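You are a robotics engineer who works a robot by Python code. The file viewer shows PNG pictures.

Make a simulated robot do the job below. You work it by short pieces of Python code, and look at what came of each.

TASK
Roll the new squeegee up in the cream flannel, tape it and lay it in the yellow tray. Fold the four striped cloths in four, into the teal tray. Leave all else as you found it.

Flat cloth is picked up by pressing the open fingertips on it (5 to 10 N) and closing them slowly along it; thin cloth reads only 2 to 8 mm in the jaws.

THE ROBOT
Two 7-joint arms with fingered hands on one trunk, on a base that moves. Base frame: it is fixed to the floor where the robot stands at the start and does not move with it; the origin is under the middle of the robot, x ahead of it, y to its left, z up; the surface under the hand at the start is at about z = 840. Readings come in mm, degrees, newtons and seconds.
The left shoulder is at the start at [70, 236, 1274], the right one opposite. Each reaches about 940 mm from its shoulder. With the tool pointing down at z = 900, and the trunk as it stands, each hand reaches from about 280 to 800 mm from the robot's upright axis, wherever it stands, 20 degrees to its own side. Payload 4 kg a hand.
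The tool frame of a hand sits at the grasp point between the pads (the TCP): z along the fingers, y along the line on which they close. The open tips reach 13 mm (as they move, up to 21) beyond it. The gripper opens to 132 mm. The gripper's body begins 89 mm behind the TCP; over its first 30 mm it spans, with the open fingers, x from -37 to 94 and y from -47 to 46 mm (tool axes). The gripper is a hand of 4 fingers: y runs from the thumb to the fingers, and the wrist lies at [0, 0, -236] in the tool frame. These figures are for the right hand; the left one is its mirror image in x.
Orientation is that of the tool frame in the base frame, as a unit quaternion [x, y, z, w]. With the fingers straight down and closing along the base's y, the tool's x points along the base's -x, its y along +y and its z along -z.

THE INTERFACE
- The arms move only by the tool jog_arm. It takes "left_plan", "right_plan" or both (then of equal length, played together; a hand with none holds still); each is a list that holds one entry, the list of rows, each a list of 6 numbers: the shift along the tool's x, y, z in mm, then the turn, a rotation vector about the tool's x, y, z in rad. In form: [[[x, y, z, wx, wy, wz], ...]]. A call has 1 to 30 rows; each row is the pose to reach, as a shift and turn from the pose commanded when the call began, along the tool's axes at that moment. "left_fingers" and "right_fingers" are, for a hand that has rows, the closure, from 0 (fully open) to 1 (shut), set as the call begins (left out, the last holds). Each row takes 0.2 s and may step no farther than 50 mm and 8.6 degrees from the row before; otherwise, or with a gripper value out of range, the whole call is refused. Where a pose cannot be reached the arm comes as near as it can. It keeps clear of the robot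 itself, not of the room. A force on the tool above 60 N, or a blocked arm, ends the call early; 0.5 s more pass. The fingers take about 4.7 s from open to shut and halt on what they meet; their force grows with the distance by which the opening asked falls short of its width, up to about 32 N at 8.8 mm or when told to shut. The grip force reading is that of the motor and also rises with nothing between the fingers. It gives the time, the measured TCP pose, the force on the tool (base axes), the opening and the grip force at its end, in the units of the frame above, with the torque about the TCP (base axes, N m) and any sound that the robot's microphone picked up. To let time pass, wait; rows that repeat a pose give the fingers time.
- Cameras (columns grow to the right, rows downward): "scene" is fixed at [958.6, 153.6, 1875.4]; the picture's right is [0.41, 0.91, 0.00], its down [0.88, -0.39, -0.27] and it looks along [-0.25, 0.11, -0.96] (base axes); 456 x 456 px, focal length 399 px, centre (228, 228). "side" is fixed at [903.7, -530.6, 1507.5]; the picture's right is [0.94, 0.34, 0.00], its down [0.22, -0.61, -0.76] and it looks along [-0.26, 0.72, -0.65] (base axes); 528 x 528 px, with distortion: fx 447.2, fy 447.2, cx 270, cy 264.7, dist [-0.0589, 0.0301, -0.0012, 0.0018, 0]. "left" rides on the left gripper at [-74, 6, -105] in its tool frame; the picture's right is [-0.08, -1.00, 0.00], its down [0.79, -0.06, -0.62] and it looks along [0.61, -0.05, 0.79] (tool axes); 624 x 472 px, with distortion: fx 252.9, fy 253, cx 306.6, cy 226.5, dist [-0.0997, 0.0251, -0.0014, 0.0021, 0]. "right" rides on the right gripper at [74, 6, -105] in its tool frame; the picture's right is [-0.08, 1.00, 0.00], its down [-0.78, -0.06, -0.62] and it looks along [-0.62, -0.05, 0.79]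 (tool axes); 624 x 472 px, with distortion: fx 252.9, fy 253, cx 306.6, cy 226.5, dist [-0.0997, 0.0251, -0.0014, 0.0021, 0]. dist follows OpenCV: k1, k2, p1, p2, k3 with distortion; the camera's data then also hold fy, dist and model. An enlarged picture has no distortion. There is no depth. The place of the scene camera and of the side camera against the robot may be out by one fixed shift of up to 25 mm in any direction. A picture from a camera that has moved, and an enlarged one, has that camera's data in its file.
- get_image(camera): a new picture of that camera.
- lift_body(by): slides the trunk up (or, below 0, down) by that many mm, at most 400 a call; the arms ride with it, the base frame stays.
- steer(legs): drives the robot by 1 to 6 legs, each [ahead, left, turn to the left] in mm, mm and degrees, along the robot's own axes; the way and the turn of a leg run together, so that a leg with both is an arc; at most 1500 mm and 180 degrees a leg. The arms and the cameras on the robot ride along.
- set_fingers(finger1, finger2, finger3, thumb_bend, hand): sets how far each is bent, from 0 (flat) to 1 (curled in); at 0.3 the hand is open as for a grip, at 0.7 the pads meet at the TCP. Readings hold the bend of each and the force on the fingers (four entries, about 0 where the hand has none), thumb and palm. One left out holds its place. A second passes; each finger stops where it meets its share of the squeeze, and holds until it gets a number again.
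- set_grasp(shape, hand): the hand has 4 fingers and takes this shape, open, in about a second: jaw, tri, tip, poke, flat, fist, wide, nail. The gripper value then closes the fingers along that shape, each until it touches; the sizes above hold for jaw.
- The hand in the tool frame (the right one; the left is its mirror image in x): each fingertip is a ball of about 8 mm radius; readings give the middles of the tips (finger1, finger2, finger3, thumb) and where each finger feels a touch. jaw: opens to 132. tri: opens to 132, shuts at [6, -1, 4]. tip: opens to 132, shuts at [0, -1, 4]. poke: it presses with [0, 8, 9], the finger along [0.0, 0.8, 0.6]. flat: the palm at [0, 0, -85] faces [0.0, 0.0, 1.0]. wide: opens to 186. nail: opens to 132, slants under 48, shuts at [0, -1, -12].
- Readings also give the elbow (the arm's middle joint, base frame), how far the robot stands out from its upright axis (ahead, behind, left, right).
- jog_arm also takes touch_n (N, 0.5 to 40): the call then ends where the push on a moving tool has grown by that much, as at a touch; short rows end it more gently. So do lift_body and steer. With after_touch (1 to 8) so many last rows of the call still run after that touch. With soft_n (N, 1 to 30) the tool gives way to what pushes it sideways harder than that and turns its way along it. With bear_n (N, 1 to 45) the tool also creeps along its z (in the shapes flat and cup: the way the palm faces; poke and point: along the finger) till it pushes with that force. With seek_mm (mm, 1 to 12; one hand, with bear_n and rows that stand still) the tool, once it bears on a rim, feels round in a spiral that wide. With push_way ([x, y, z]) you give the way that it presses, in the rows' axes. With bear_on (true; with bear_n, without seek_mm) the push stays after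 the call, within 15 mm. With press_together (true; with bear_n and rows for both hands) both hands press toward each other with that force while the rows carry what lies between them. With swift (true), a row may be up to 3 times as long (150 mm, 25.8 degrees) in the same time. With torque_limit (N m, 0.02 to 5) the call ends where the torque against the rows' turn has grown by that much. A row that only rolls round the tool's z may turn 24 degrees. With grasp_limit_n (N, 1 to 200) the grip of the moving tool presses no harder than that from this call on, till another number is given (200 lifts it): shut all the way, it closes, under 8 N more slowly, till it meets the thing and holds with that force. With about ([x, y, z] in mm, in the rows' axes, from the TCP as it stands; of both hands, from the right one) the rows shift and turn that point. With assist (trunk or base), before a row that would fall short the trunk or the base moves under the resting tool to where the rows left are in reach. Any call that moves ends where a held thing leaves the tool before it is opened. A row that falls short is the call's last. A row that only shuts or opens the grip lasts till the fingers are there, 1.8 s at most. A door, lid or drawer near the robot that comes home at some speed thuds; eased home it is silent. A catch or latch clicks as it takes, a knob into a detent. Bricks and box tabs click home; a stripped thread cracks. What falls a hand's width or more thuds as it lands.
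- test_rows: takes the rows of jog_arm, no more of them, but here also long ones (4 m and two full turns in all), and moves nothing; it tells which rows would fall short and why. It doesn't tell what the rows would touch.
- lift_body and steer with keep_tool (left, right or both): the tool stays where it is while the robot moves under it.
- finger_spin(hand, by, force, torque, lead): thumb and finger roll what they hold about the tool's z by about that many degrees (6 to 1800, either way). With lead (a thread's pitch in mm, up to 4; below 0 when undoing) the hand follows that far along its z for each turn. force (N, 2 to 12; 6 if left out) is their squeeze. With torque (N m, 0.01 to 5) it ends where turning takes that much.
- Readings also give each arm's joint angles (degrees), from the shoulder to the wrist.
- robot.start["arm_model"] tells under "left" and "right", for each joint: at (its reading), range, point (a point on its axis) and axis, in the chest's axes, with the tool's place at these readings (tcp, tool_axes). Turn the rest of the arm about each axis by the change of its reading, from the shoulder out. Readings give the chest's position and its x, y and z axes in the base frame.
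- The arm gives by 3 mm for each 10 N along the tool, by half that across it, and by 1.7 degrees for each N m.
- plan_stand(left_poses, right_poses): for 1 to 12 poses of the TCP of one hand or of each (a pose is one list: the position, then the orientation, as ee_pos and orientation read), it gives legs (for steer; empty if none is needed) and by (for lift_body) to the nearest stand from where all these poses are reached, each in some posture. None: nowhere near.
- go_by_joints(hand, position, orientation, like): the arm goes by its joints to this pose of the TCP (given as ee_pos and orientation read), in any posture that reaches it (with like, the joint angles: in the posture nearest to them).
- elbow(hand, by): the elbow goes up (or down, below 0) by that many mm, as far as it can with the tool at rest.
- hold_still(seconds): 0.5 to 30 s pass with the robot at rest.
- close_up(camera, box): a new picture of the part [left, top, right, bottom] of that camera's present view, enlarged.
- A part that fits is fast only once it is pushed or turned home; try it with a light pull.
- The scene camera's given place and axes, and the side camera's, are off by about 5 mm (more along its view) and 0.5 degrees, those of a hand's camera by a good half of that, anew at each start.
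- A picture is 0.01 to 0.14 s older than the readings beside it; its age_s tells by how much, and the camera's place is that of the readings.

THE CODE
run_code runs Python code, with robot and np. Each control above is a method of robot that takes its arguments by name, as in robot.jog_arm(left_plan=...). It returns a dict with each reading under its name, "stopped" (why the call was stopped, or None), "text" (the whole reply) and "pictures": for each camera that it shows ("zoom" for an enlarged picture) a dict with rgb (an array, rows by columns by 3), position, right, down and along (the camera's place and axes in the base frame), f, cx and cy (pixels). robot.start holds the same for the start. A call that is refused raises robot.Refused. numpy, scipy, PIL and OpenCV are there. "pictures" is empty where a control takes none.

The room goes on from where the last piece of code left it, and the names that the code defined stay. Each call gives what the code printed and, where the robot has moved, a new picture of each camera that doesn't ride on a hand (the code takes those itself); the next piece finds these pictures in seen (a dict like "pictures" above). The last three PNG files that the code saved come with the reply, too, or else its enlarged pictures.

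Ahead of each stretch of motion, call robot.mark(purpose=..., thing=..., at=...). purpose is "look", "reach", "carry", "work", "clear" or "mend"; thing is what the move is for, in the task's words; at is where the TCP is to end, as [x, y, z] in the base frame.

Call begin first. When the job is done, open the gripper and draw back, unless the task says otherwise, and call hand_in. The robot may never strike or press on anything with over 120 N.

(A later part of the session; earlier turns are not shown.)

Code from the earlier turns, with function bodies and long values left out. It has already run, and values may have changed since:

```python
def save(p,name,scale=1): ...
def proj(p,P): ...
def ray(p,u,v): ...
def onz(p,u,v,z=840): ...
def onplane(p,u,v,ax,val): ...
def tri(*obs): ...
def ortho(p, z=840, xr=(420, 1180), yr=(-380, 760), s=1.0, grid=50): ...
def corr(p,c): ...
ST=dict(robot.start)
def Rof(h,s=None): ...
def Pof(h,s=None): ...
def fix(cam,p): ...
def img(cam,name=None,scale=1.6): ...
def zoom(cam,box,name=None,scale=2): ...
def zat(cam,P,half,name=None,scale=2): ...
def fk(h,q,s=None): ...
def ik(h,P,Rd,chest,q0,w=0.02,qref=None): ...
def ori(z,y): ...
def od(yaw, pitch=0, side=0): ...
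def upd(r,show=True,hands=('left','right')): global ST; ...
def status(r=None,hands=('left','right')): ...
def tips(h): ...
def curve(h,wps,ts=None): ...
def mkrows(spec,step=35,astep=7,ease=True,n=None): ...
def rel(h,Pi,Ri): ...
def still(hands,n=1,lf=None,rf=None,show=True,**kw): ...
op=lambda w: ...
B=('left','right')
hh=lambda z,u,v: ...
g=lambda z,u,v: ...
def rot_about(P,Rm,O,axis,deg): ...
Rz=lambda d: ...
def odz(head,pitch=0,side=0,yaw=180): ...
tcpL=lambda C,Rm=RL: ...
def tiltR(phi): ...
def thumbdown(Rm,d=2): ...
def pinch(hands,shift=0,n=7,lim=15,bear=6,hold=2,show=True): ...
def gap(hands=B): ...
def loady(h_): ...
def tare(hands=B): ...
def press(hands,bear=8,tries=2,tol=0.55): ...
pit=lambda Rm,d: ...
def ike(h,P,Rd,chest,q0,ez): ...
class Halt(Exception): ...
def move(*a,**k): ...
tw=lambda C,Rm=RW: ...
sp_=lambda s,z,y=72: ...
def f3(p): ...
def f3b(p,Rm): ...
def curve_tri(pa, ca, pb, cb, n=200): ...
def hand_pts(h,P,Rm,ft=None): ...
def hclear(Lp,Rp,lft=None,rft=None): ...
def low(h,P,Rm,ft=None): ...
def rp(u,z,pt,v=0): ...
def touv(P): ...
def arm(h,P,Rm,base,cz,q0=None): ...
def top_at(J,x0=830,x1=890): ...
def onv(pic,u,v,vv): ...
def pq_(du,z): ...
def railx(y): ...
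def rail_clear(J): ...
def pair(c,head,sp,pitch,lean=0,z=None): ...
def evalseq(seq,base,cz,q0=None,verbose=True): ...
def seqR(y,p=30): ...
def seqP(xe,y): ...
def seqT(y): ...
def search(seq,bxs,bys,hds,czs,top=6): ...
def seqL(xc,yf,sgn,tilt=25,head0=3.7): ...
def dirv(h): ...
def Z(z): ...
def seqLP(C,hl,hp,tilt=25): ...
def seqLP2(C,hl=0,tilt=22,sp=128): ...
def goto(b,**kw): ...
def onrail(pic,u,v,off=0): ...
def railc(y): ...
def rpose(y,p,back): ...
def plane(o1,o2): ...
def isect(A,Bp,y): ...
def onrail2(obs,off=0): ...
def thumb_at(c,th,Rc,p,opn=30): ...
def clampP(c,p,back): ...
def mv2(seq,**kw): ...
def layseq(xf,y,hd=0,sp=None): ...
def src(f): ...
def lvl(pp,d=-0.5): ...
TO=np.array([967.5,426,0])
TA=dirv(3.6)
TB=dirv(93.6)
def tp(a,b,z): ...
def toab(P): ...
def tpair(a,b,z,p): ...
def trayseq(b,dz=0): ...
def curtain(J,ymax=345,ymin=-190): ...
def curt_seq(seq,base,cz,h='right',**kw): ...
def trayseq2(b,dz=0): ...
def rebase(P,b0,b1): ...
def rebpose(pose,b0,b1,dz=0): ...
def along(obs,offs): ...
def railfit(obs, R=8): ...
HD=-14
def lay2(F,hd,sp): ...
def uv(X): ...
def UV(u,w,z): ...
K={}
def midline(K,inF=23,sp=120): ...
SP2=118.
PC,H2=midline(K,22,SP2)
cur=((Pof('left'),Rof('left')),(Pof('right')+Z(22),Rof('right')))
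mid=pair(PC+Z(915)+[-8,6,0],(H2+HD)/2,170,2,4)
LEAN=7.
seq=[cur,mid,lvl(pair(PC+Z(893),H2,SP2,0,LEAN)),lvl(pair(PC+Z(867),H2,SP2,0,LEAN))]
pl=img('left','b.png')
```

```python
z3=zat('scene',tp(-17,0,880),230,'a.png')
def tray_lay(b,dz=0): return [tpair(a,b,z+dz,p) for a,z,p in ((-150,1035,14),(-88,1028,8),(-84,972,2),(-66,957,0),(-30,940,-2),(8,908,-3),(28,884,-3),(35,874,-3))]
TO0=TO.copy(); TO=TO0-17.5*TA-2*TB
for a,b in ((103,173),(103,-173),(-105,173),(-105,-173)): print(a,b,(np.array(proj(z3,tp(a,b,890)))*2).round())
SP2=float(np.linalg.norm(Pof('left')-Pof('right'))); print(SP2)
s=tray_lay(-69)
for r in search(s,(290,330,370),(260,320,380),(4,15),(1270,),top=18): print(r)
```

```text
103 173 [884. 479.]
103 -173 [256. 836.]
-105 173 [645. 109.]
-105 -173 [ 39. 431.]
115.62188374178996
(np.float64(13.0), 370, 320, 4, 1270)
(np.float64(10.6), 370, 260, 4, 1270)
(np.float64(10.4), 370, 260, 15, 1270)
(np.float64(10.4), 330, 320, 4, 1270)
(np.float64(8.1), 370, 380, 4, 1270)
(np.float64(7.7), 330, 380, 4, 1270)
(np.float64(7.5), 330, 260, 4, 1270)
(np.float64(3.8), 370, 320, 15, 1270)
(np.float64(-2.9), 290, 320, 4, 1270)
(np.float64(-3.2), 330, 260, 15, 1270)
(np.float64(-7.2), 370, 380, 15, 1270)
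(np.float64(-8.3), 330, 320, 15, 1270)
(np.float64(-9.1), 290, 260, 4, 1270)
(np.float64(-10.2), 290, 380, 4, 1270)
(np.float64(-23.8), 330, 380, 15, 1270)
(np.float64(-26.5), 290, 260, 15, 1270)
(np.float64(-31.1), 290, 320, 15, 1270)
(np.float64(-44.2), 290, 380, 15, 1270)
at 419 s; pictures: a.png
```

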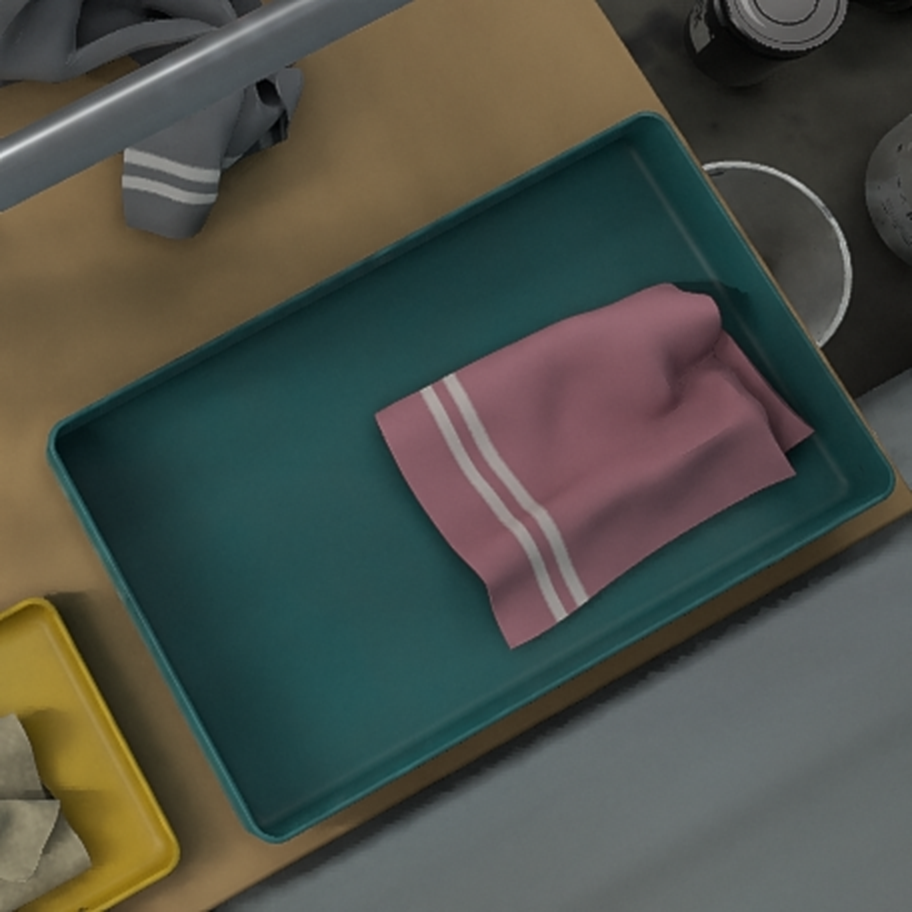

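```python
TO=TO0-14*TA+1*TB; SP2=116.5
BT=(335,310,4); Bnow=tuple(ST['robot x, y, heading'])
s=tray_lay(-69); print(evalseq(s,BT,1270))
pre0=tuple(rebpose(p,Bnow,BT) for p in s[0]); cpre=(pre0[0][0]+pre0[1][0])/2; print(cpre)
c0=(Pof('left')+Pof('right'))/2*[1,1,0]
seq=[pair(c0+Z(900),H2,SP2,0,LEAN),pair(c0+Z(975)+[-4,8,0],H2-6,SP2,0,LEAN),pair((c0+cpre*[1,1,0])/2+Z(1025),50,SP2,6,LEAN),pre0]
r=mv2(seq,step=22,test=True)
if 'every row' in r['text']:
    robot.mark(purpose='carry',thing='purple striped cloth',at=cpre.round().tolist())
    mv2(seq,step=22); gap()
    z2=zat('side',cpre-Z(50),150,'a.png'); pl=img('left','b.png'); pr=img('right','c.png')
```

```text
0  l [123, 26, -116, 123, -59, 5, 5] e0/0 rail 60 el [656, 694, 1439] r [123, 24, -116, 123, -59, 5, 7] e0/0 rail 60 el [709, -16, 1439] arms 161
1  l [120, 22, -119, 106, -58, 15, -7] e0/0 rail 5 el [674, 675, 1424] r [120, 21, -119, 105, -58, 15, -5] e0/0 rail 5 el [723, 3, 1424] arms 161
2  l [113, 19, -122, 98, -56, 18, -11] e0/0 rail 22 el [695, 661, 1389] r [113, 18, -122, 98, -56, 18, -9] e0/0 rail 21 el [742, 19, 1389] arms 161
3  l [111, 17, -123, 92, -55, 21, -14] e0/0 rail 22 el [704, 648, 1377] r [111, 16, -123, 91, -55, 21, -13] e0/0 rail 21 el [748, 33, 1377] arms 161
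4  l [108, 12, -126, 79, -54, 28, -20] e0/0 rail 24 el [717, 620, 1359] r [108, 11, -126, 79, -54, 27, -19] e0/0 rail 23 el [756, 62, 1359] arms 161
5  l [102, 5, -131, 64, -52, 34, -25] e0/0 rail 43 el [729, 583, 1327] r [102, 5, -131, 64, -52, 34, -24] e0/0 rail 42 el [763, 99, 1327] arms 154
6  l [98, 1, -134, 55, -50, 38, -27] e0/0 rail 63 el [734, 561, 1302] r [98, 1, -134, 55, -50, 37, -26] e0/0 rail 62 el [764, 122, 1301] arms 147
7  l [97, 0, -136, 51, -50, 39, -28] e0/0 rail 72 el [735, 551, 1290] r [97, -1, -136, 51, -50, 39, -27] e0/0 rail 72 el [764, 131, 1290] arms 144
11.0
[ 627.9  316.8 1035. ]
rows 20 every row is in reach
left fingertips at the last pose, as now bent (base frame): [[535.0, 375.0, 1005.0], [608.0, 371.0, 1024.0], [547.0, 331.0, 1010.0], [624.0, 376.0, 1029.0]]
right fingertips at the last pose, as now bent (base frame): [[570.0, 215.0, 1007.0], [640.0, 259.0, 1026.0], [566.0, 262.0, 1011.0], [657.0, 264.0, 1031.0]]
t 424.0 stopped: None | ["left joints allow a turn about the tool's z of: [180.0, -170.0]", "right joints allow a turn about the tool's z of: [170.0, -180.0]"]
  L [612.8, 373.6, 1029.7] z [0.27, -0.06, -0.96] y [-0.93, -0.26, -0.24] F [-0.6, -0.1, 0.4] w 3.2 g 15.1 ff [0.0, 0.0, 0.0, 0.0, 0.1, 0.0] q [119, 28, -112, 124, -63, 2, 4] el [408.1, 634.9, 1415.9]
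  R [644.0, 260.4, 1030.3] z [0.2, 0.18, -0.96] y [-0.93, -0.27, -0.24] F [-0.3, 0.1, 0.1] w 4.6 g 14.7 ff [0.0, 0.0, 0.0, 0.1, 0.1, 0.0] q [115, 26, -106, 123, -69, 1, 6] el [629.0, -66.9, 1398.0]
left gap 17.8 [[0.0, 6.5, 3.6], [0.8, -11.3, 2.7]] g 15.1
right gap 17.4 [[0.3, 5.0, 4.4], [0.2, -12.3, 2.9]] g 14.7
at 425 s; pictures: scene, side, a.png, b.png, c.png
```

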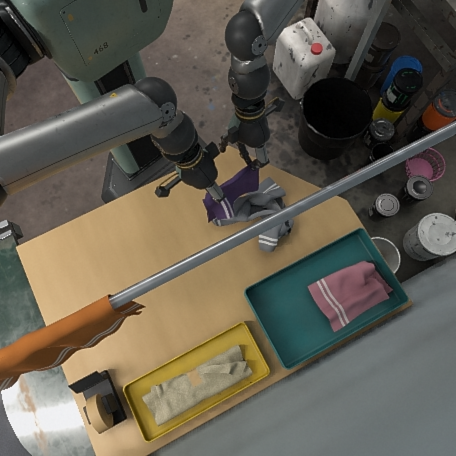

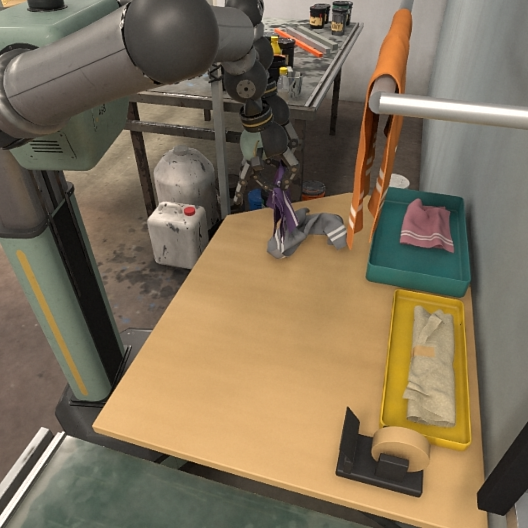

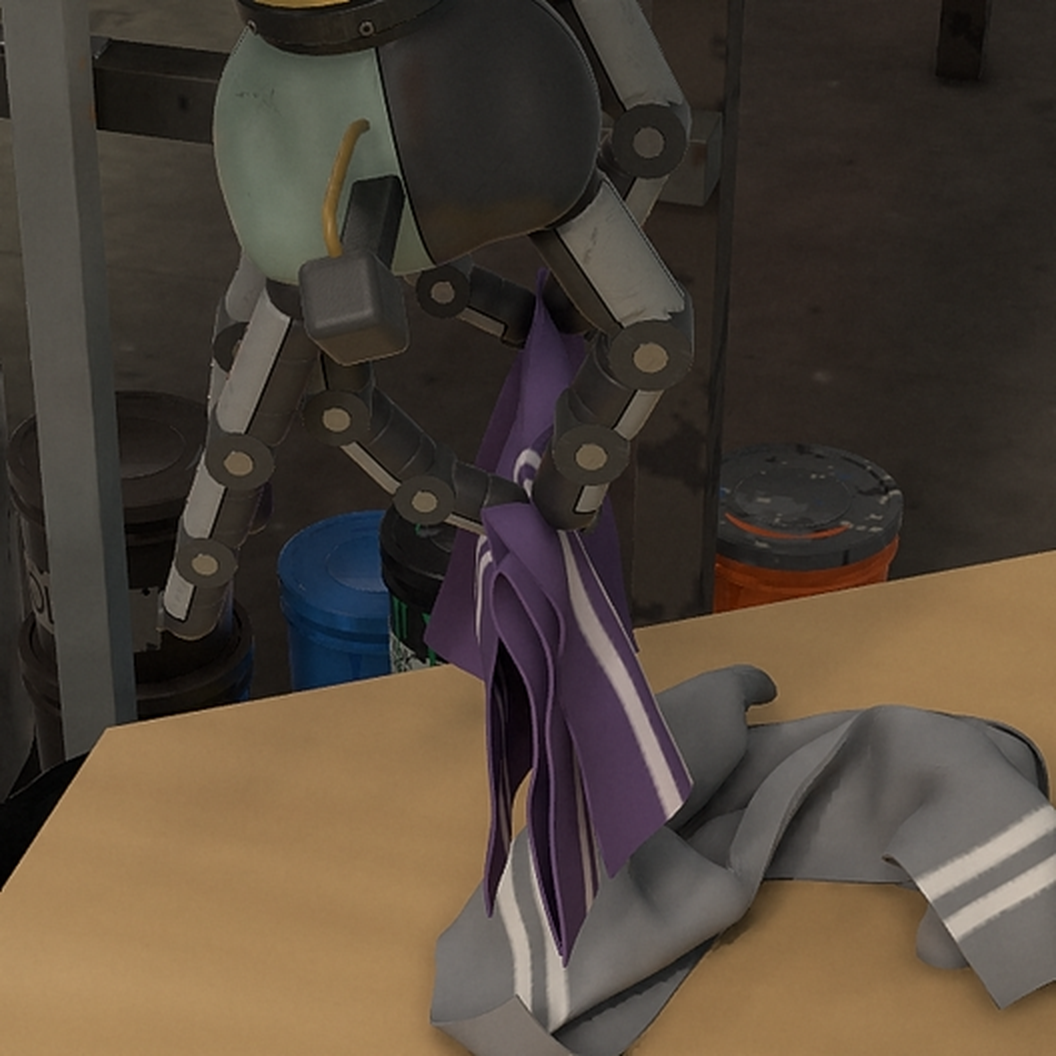

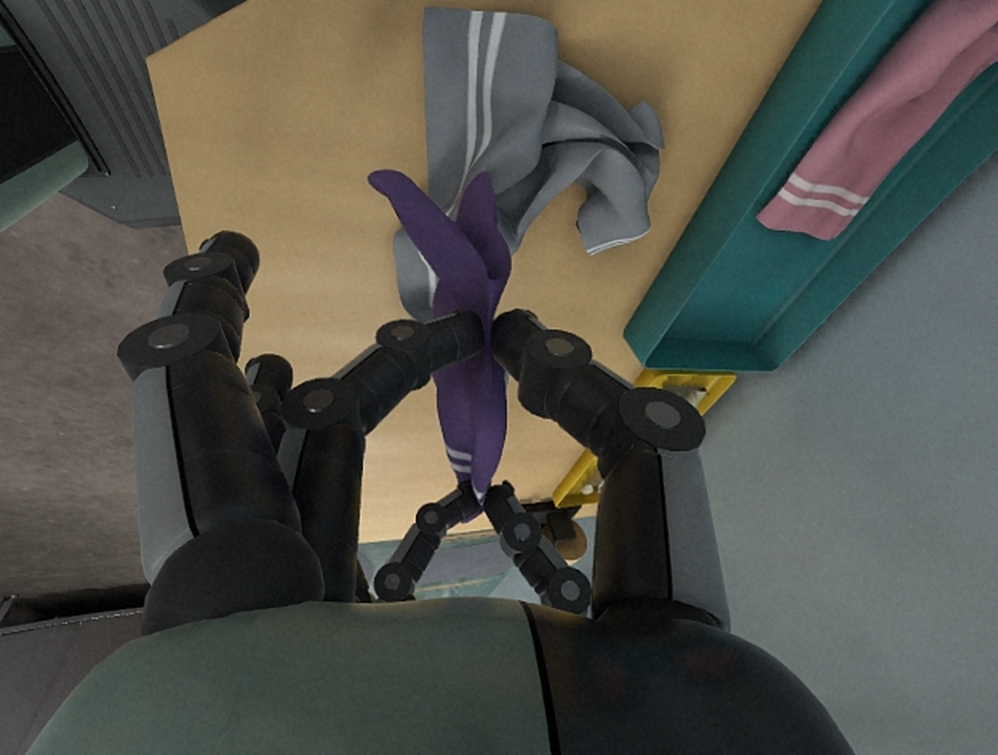

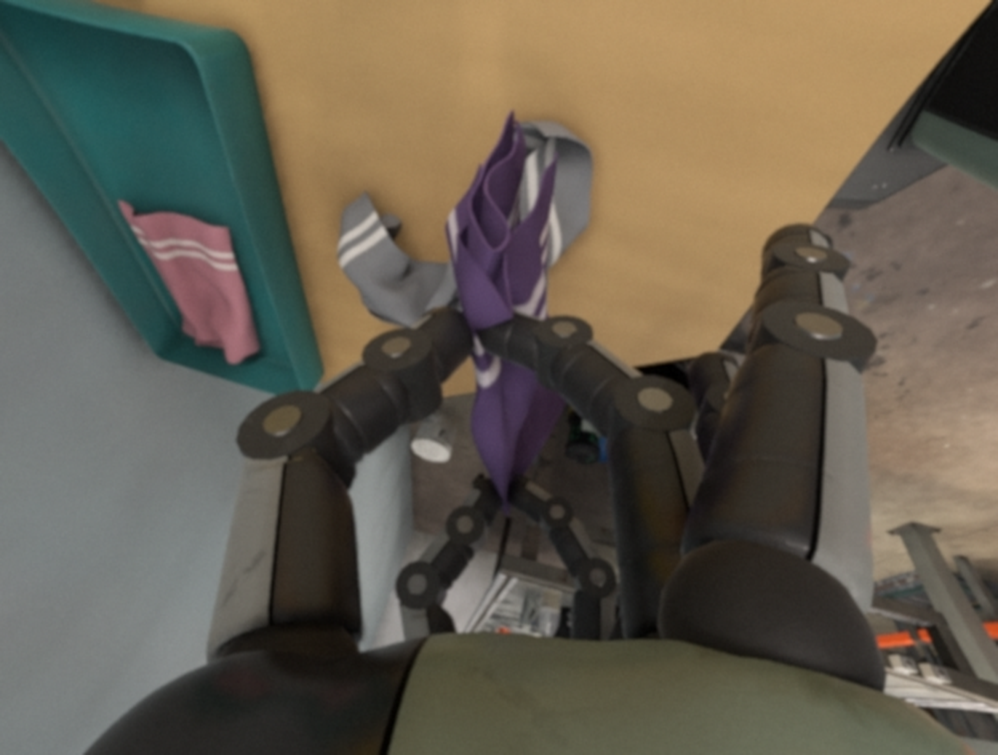

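```python
def tray_lay(b,dz=0): return [tpair(a,b,z+dz*k,p) for a,z,p,k in ((-112,987,4,0),(-70,958,0,0),(-25,932,-2,.3),(8,905,-3,.8),(28,885,-3,1),(35,875,-3,1))]
robot.mark(purpose='carry',thing='purple striped cloth',at=tp(35,-69,875).round().tolist())
r=goto(BT)
if not r['stopped']:
    seq=tray_lay(-69)
    r=mv2(seq,step=16,test=True)
    if 'every row' in r['text']:
        mv2(seq[:4],step=16); gap()
        z1=zat('scene',tp(-20,-60,860),160,'a.png'); z2=zat('side',tp(-20,-60,880),160,'b.png'); pr=img('right','c.png'); pl=img('left')
```

```text
t 427.7 stopped: None | []
  L [797.4, 410.7, 1029.3] z [0.25, -0.11, -0.96] y [-0.97, -0.07, -0.24] F [-0.5, -0.1, 0.6] w 3.2 g 15.1 ff [0.0, 0.0, 0.0, 0.1, 0.1, 0.0] q [119, 28, -112, 124, -63, 2, 4] el [649.9, 707.9, 1416.1]
  R [804.2, 293.0, 1030.3] z [0.23, 0.13, -0.96] y [-0.97, -0.07, -0.24] F [-0.5, 0.4, 0.1] w 4.6 g 14.7 ff [0.1, 0.0, 0.0, 0.0, 0.0, 0.0] q [115, 26, -106, 123, -69, 2, 6] el [723.0, -25.0, 1397.9]
base [326.9, 304.7, 4.6] [331.3, 306.7, 1269.9]
rows 18 every row is in reach
left fingertips at the last pose, as now bent (base frame): [[910.0, 434.0, 873.0], [983.0, 416.0, 872.0], [914.0, 389.0, 878.0], [1000.0, 417.0, 872.0]]
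right fingertips at the last pose, as now bent (base frame): [[911.0, 272.0, 877.0], [991.0, 301.0, 872.0], [918.0, 319.0, 878.0], [1009.0, 302.0, 872.0]]
t 431.5 stopped: None | ["left joints allow a turn about the tool's z of: [160.0, -220.0]", "right joints allow a turn about the tool's z of: [220.0, -160.0]"]
  L [963.0, 415.5, 905.0] z [-0.04, -0.12, -0.99] y [-1.0, -0.06, 0.05] F [-0.4, 0.0, 0.3] w 3.2 g 14.8 ff [0.1, 0.0, 0.0, 0.0, 0.1, 0.0] q [100, 6, -124, 61, -59, 30, -31] el [721.0, 585.1, 1311.0]
  R [969.9, 299.6, 905.5] z [-0.06, 0.12, -0.99] y [-1.0, -0.06, 0.05] F [-0.2, 0.1, 0.2] w 4.6 g 15.4 ff [0.1, 0.1, 0.1, 0.0, 0.0, 0.1] q [98, 7, -119, 60, -64, 26, -32] el [761.8, 89.0, 1301.1]
left gap 17.8 [[0.0, 6.5, 3.6], [0.8, -11.3, 2.7]] g 14.8
right gap 17.4 [[0.3, 5.0, 4.4], [0.2, -12.3, 2.9]] g 15.4
at 432 s; pictures: scene, side, a.png, b.png, c.png
```

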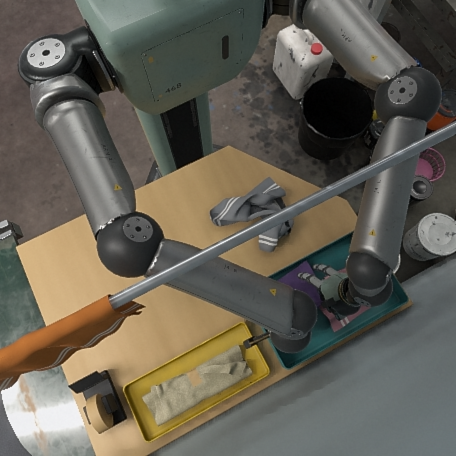

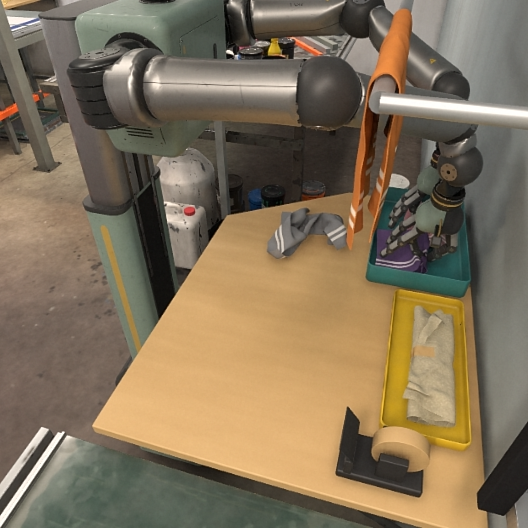

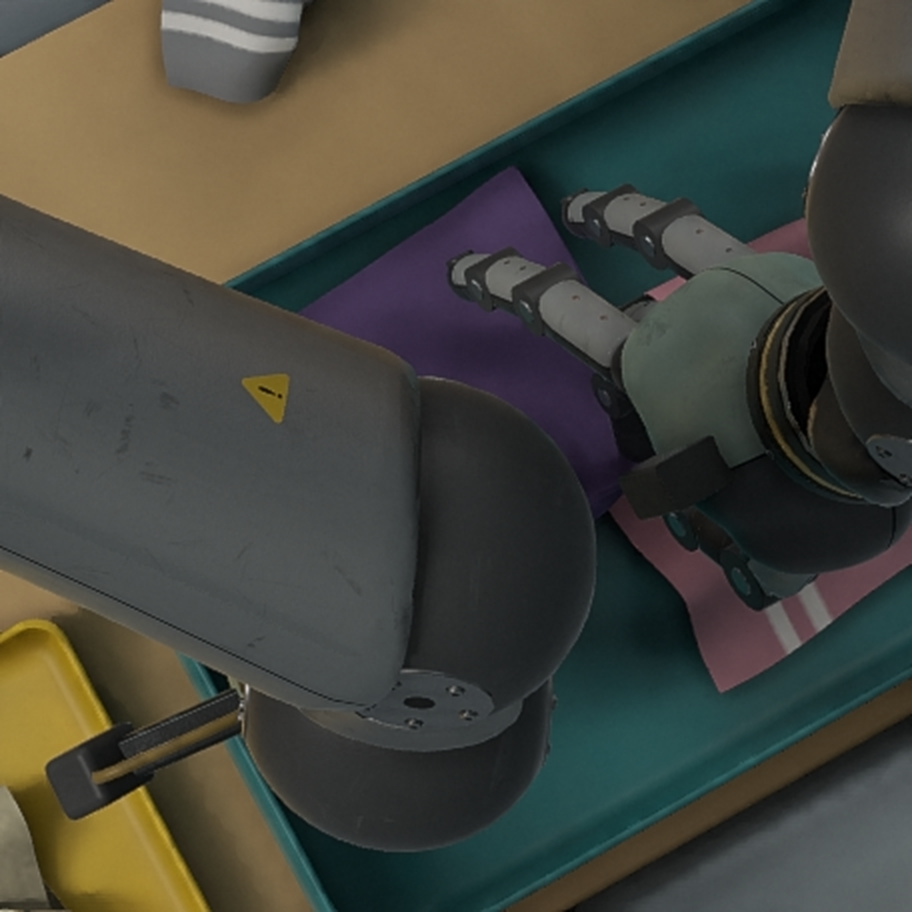

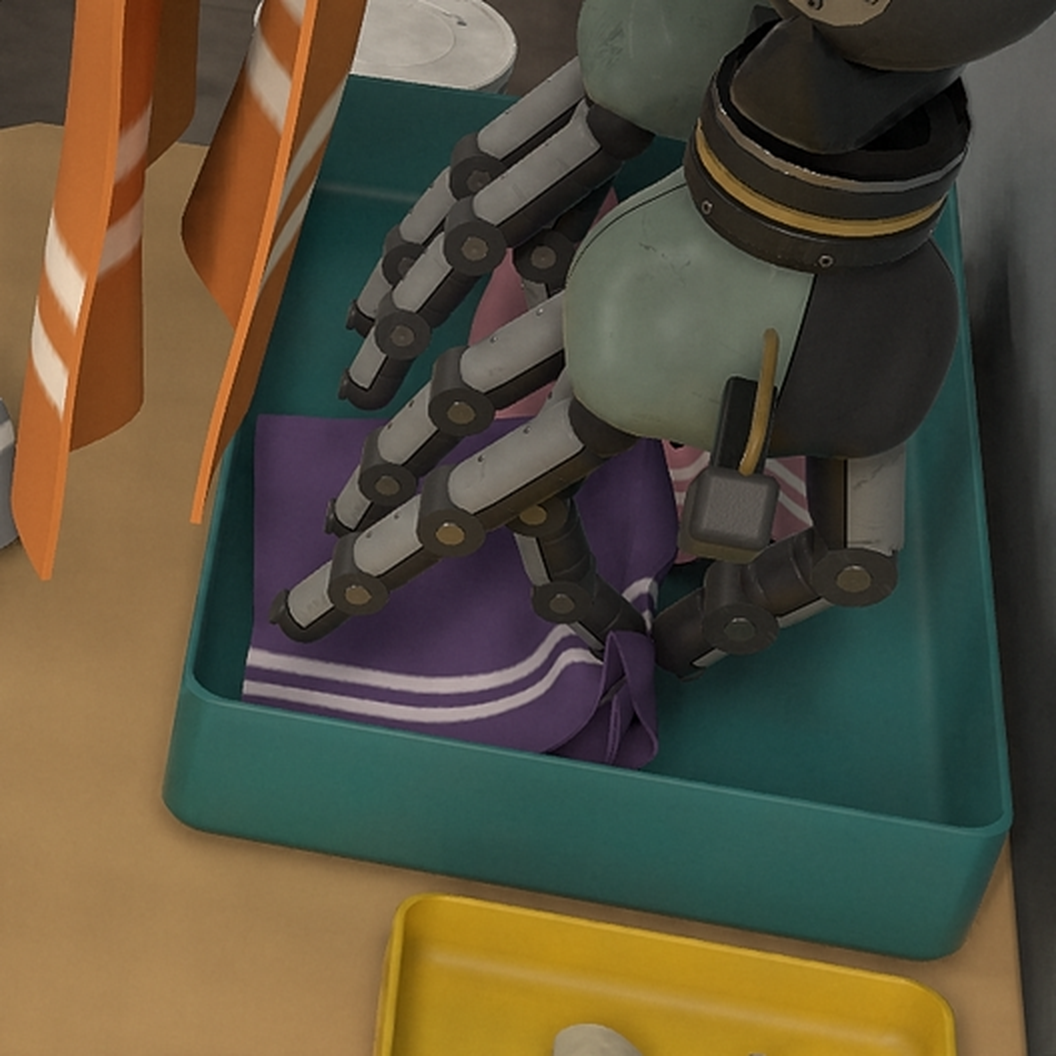

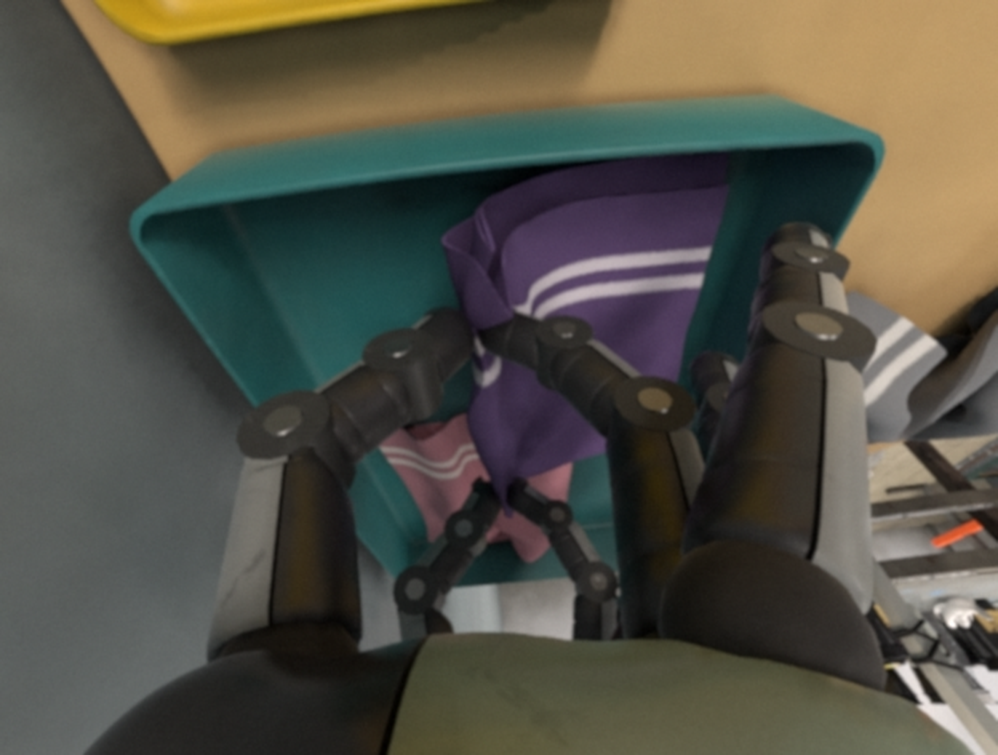

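```python
def dzl(pp,dz): return ((pp[0][0]+Z(dz),pp[0][1]),pp[1])
robot.mark(purpose='work',thing='purple striped cloth: lay it in the teal tray',at=tp(36,-69,878).round().tolist())
seq=[dzl(tpair(27,-69,888,-2),2),dzl(tpair(36,-69,877,-2),4)]
r=mv2(seq+[dzl(tpair(44,-69,884,0),4)],test=True)
if 'every row' in r['text']:
    mv2(seq,step=10); gap()
    z2=zat('side',tp(-20,-60,880),160,'a.png'); pl=img('left','b.png')
```

```text
rows 3 every row is in reach
left fingertips at the last pose, as now bent (base frame): [[918.0, 435.0, 882.0], [991.0, 417.0, 884.0], [922.0, 390.0, 887.0], [1008.0, 418.0, 885.0]]
right fingertips at the last pose, as now bent (base frame): [[920.0, 273.0, 881.0], [1000.0, 301.0, 880.0], [927.0, 320.0, 883.0], [1018.0, 302.0, 881.0]]
t 433.9 stopped: None | ["left joints allow a turn about the tool's z of: [150.0, -250.0]", "right joints allow a turn about the tool's z of: [250.0, -150.0]"]
  L [989.0, 416.9, 881.6] z [-0.03, -0.13, -0.99] y [-1.0, -0.07, 0.04] F [-0.5, -0.2, 0.4] w 3.2 g 14.7 ff [0.0, 0.0, 0.0, 0.1, 0.0, 0.1] q [96, 1, -128, 48, -57, 35, -35] el [724.9, 553.9, 1284.1]
  R [996.5, 300.4, 877.2] z [-0.04, 0.13, -0.99] y [-1.0, -0.07, 0.03] F [-0.3, 0.3, 0.4] w 4.6 g 14.9 ff [0.1, 0.0, 0.1, 0.0, 0.1, 0.0] q [94, 2, -123, 48, -61, 30, -37] el [761.0, 116.9, 1275.1]
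left gap 17.8 [[0.0, 6.5, 3.6], [0.8, -11.3, 2.7]] g 14.7
right gap 17.4 [[0.3, 5.0, 4.4], [0.2, -12.3, 2.9]] g 14.9
at 434 s; pictures: scene, side, a.png, b.png
```

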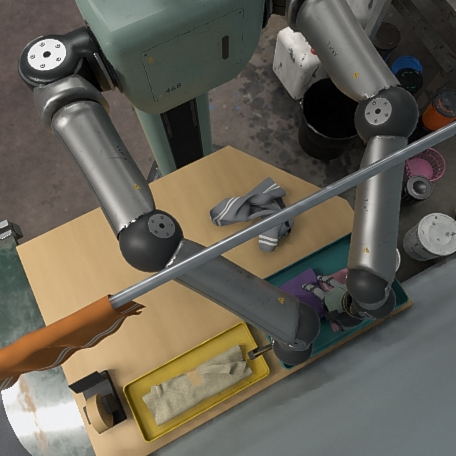

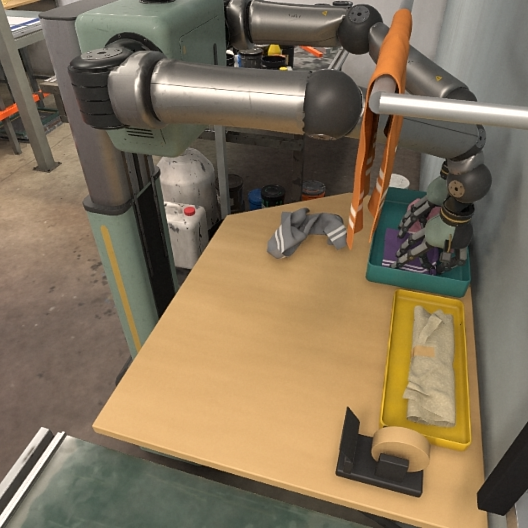

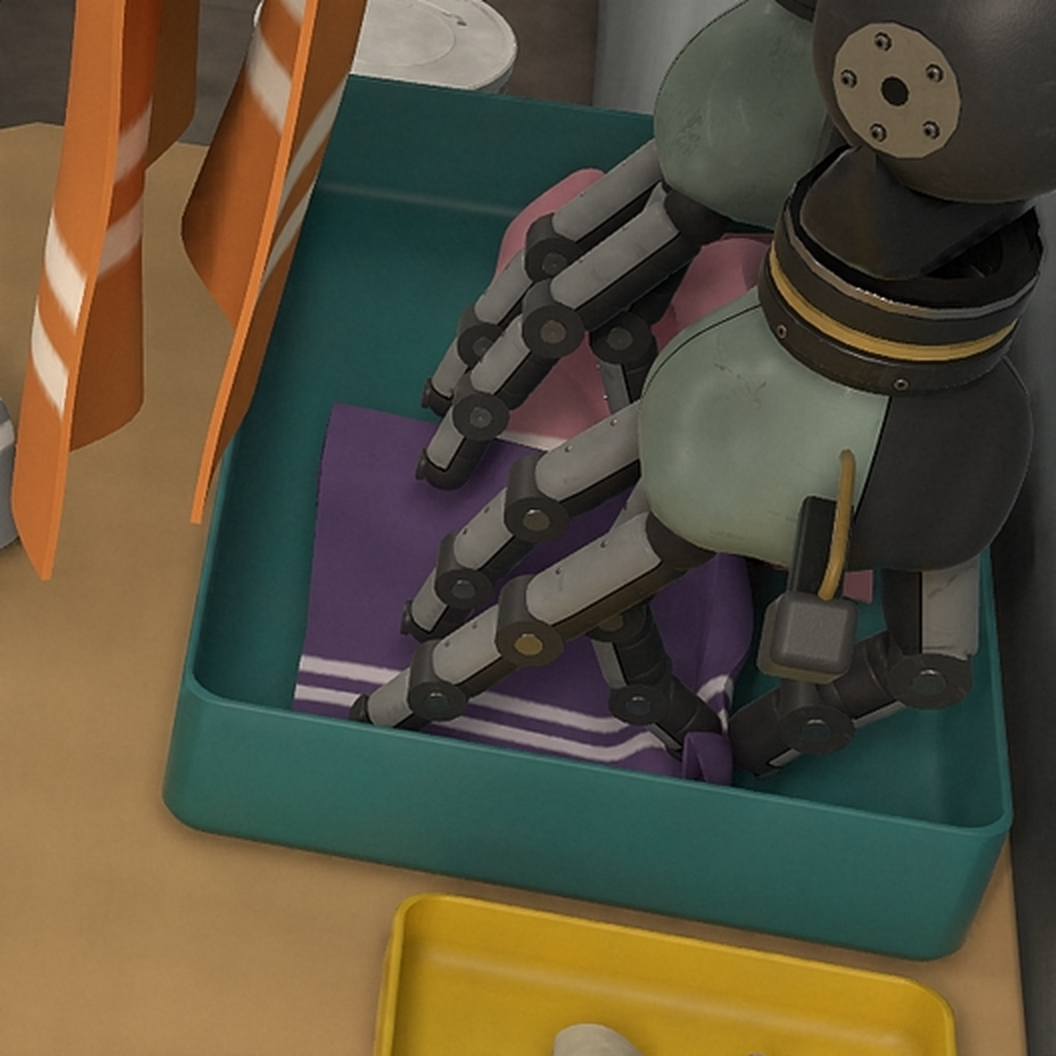

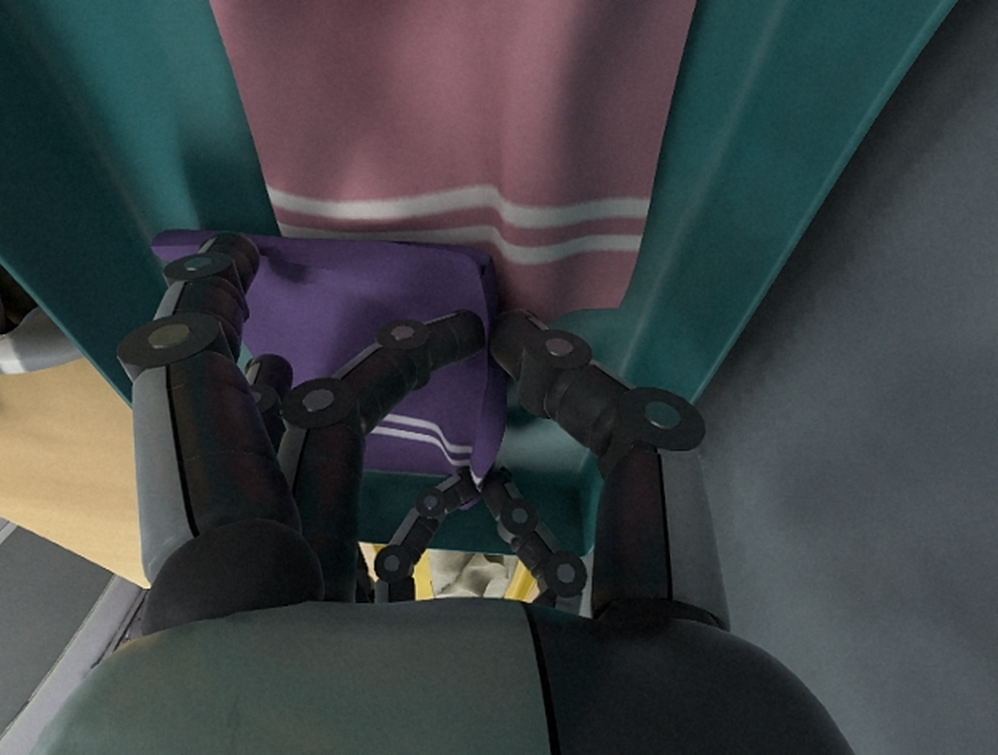

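```python
robot.mark(purpose='clear',thing='purple striped cloth',at=tp(-60,-69,965).round().tolist())
mv2([dzl(tpair(43,-69,884,0),4)],n=5,hold=1,lf=op(40),rf=op(40),show=False)
seq=[tpair(40,-69,915,2),tpair(-10,-69,945,10),tpair(-90,-69,985,26)]
mv2(seq,step=24)
z1=zat('scene',tp(-10,-20,860),200,'a.png'); z2=zat('side',tp(-10,-40,880),170,'b.png'); pr=img('right','c.png'); pl=img('left')
```

```text
t 438.1 stopped: None | ["left joints allow a turn about the tool's z of: [180.0, -180.0]", "right joints allow a turn about the tool's z of: [170.0, -180.0]"]
  L [863.5, 410.9, 984.8] z [0.44, -0.09, -0.89] y [-0.9, -0.05, -0.44] F [-0.8, 0.0, 0.7] w 40.5 g 0.0 ff [0.0, 0.0, 0.0, 0.0, 0.0, 0.1] q [111, 26, -115, 118, -60, -17, -3] el [674.0, 695.7, 1373.9]
  R [871.2, 294.5, 984.4] z [0.43, 0.15, -0.89] y [-0.9, -0.05, -0.44] F [-0.4, 0.0, 0.2] w 41.2 g 0.0 ff [0.0, 0.1, 0.0, 0.0, 0.1, 0.0] q [110, 24, -113, 118, -63, -17, 1] el [736.1, -14.0, 1370.0]
at 438 s; pictures: scene, side, a.png, b.png, c.png
```

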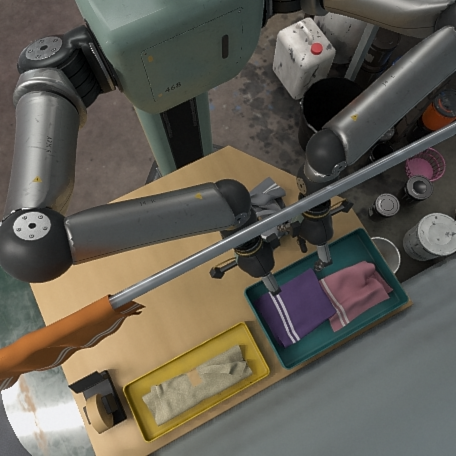

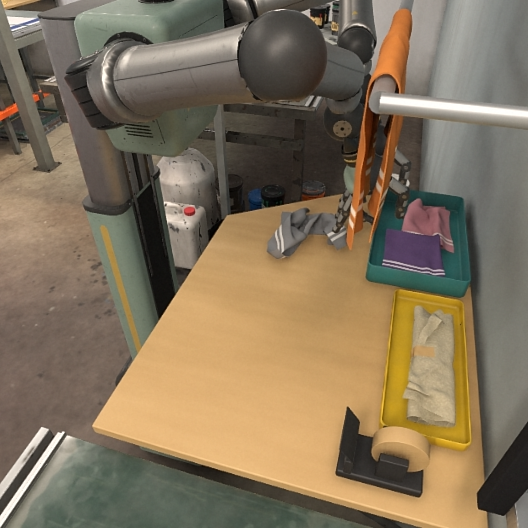

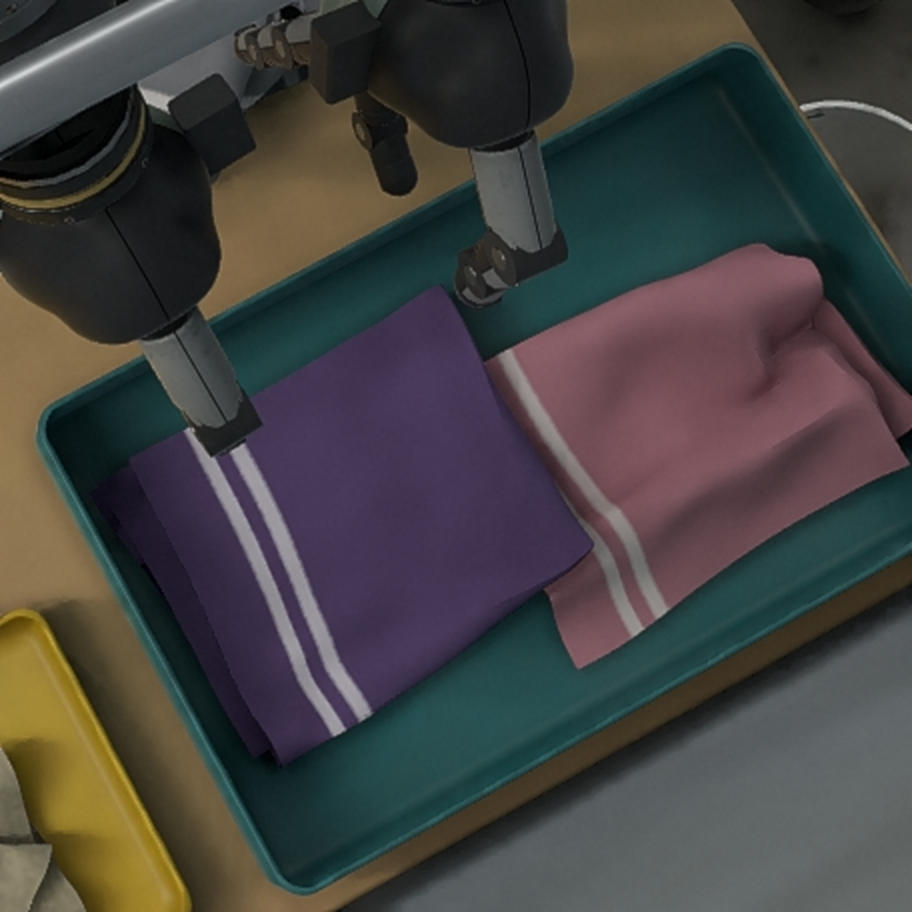

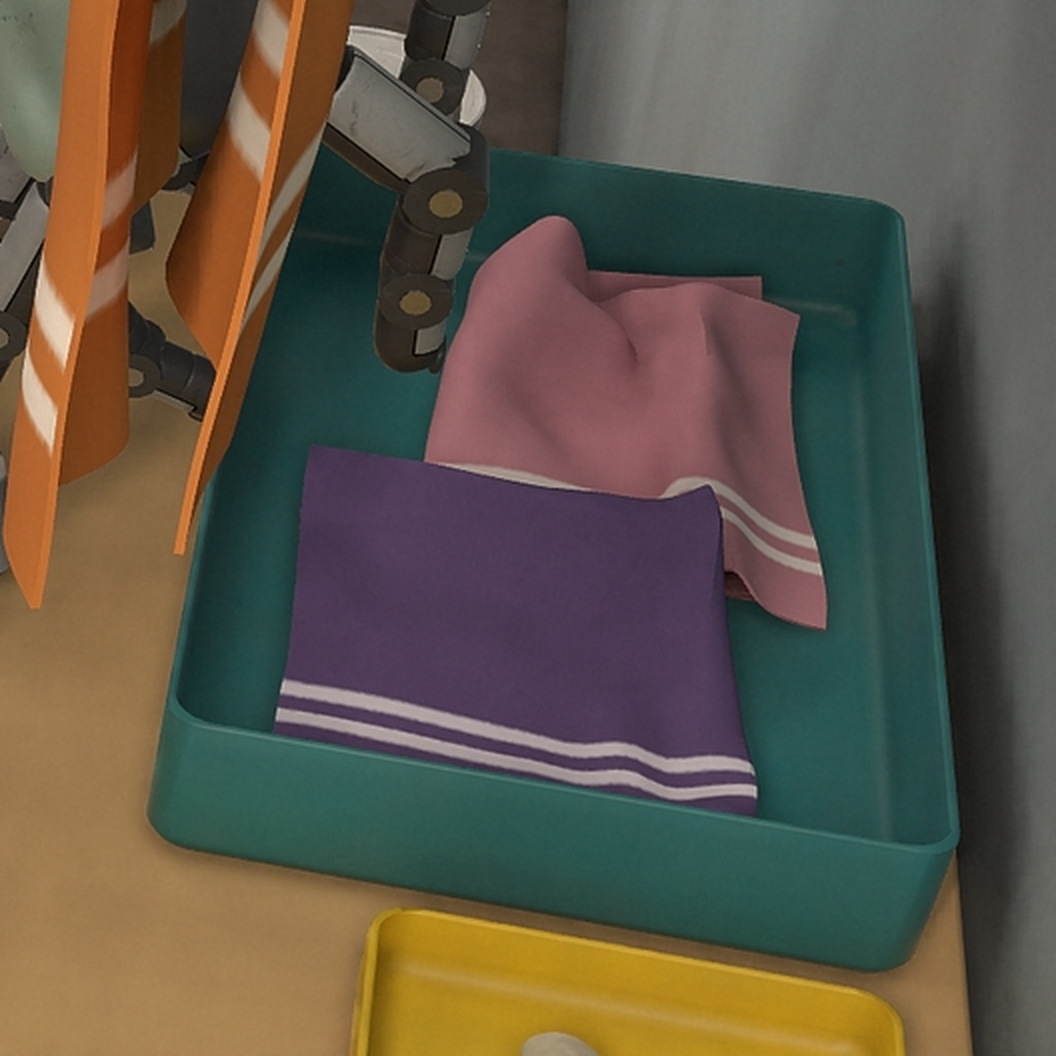

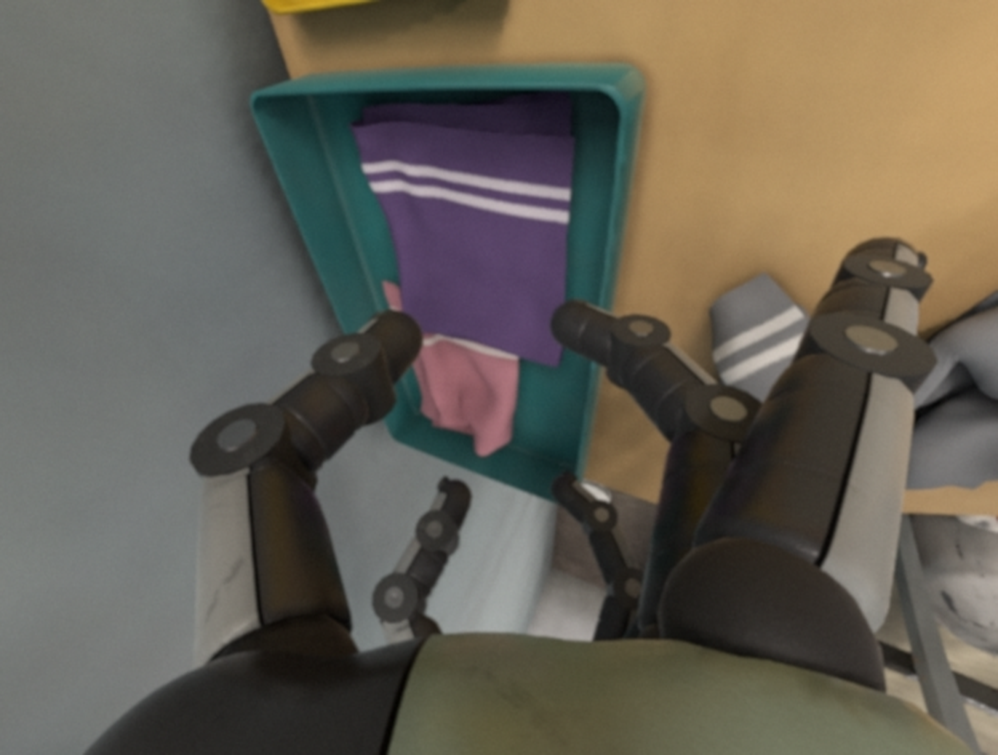

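```python
z5=zat('left',tp(-20,-30,855),110,'a.png')
ps=img('scene'); pd=img('side')
print('table corner',tri((ps,17,245),(pd,93,428)),'green corner',tri((ps,14,221),(pd,46,429)))
z3=zat('scene',[865,-65,1340],180,'b.png'); z4=zat('side',[865,-100,1300],150,'c.png')
```

```text
table corner (array([ 491.3, -260.2,  829.1]), [3.2, 3.2]) green corner (array([ 387.4, -272. ,  776.5]), [3.2, 3.2])
at 438 s; pictures: a.png, b.png, c.png
```

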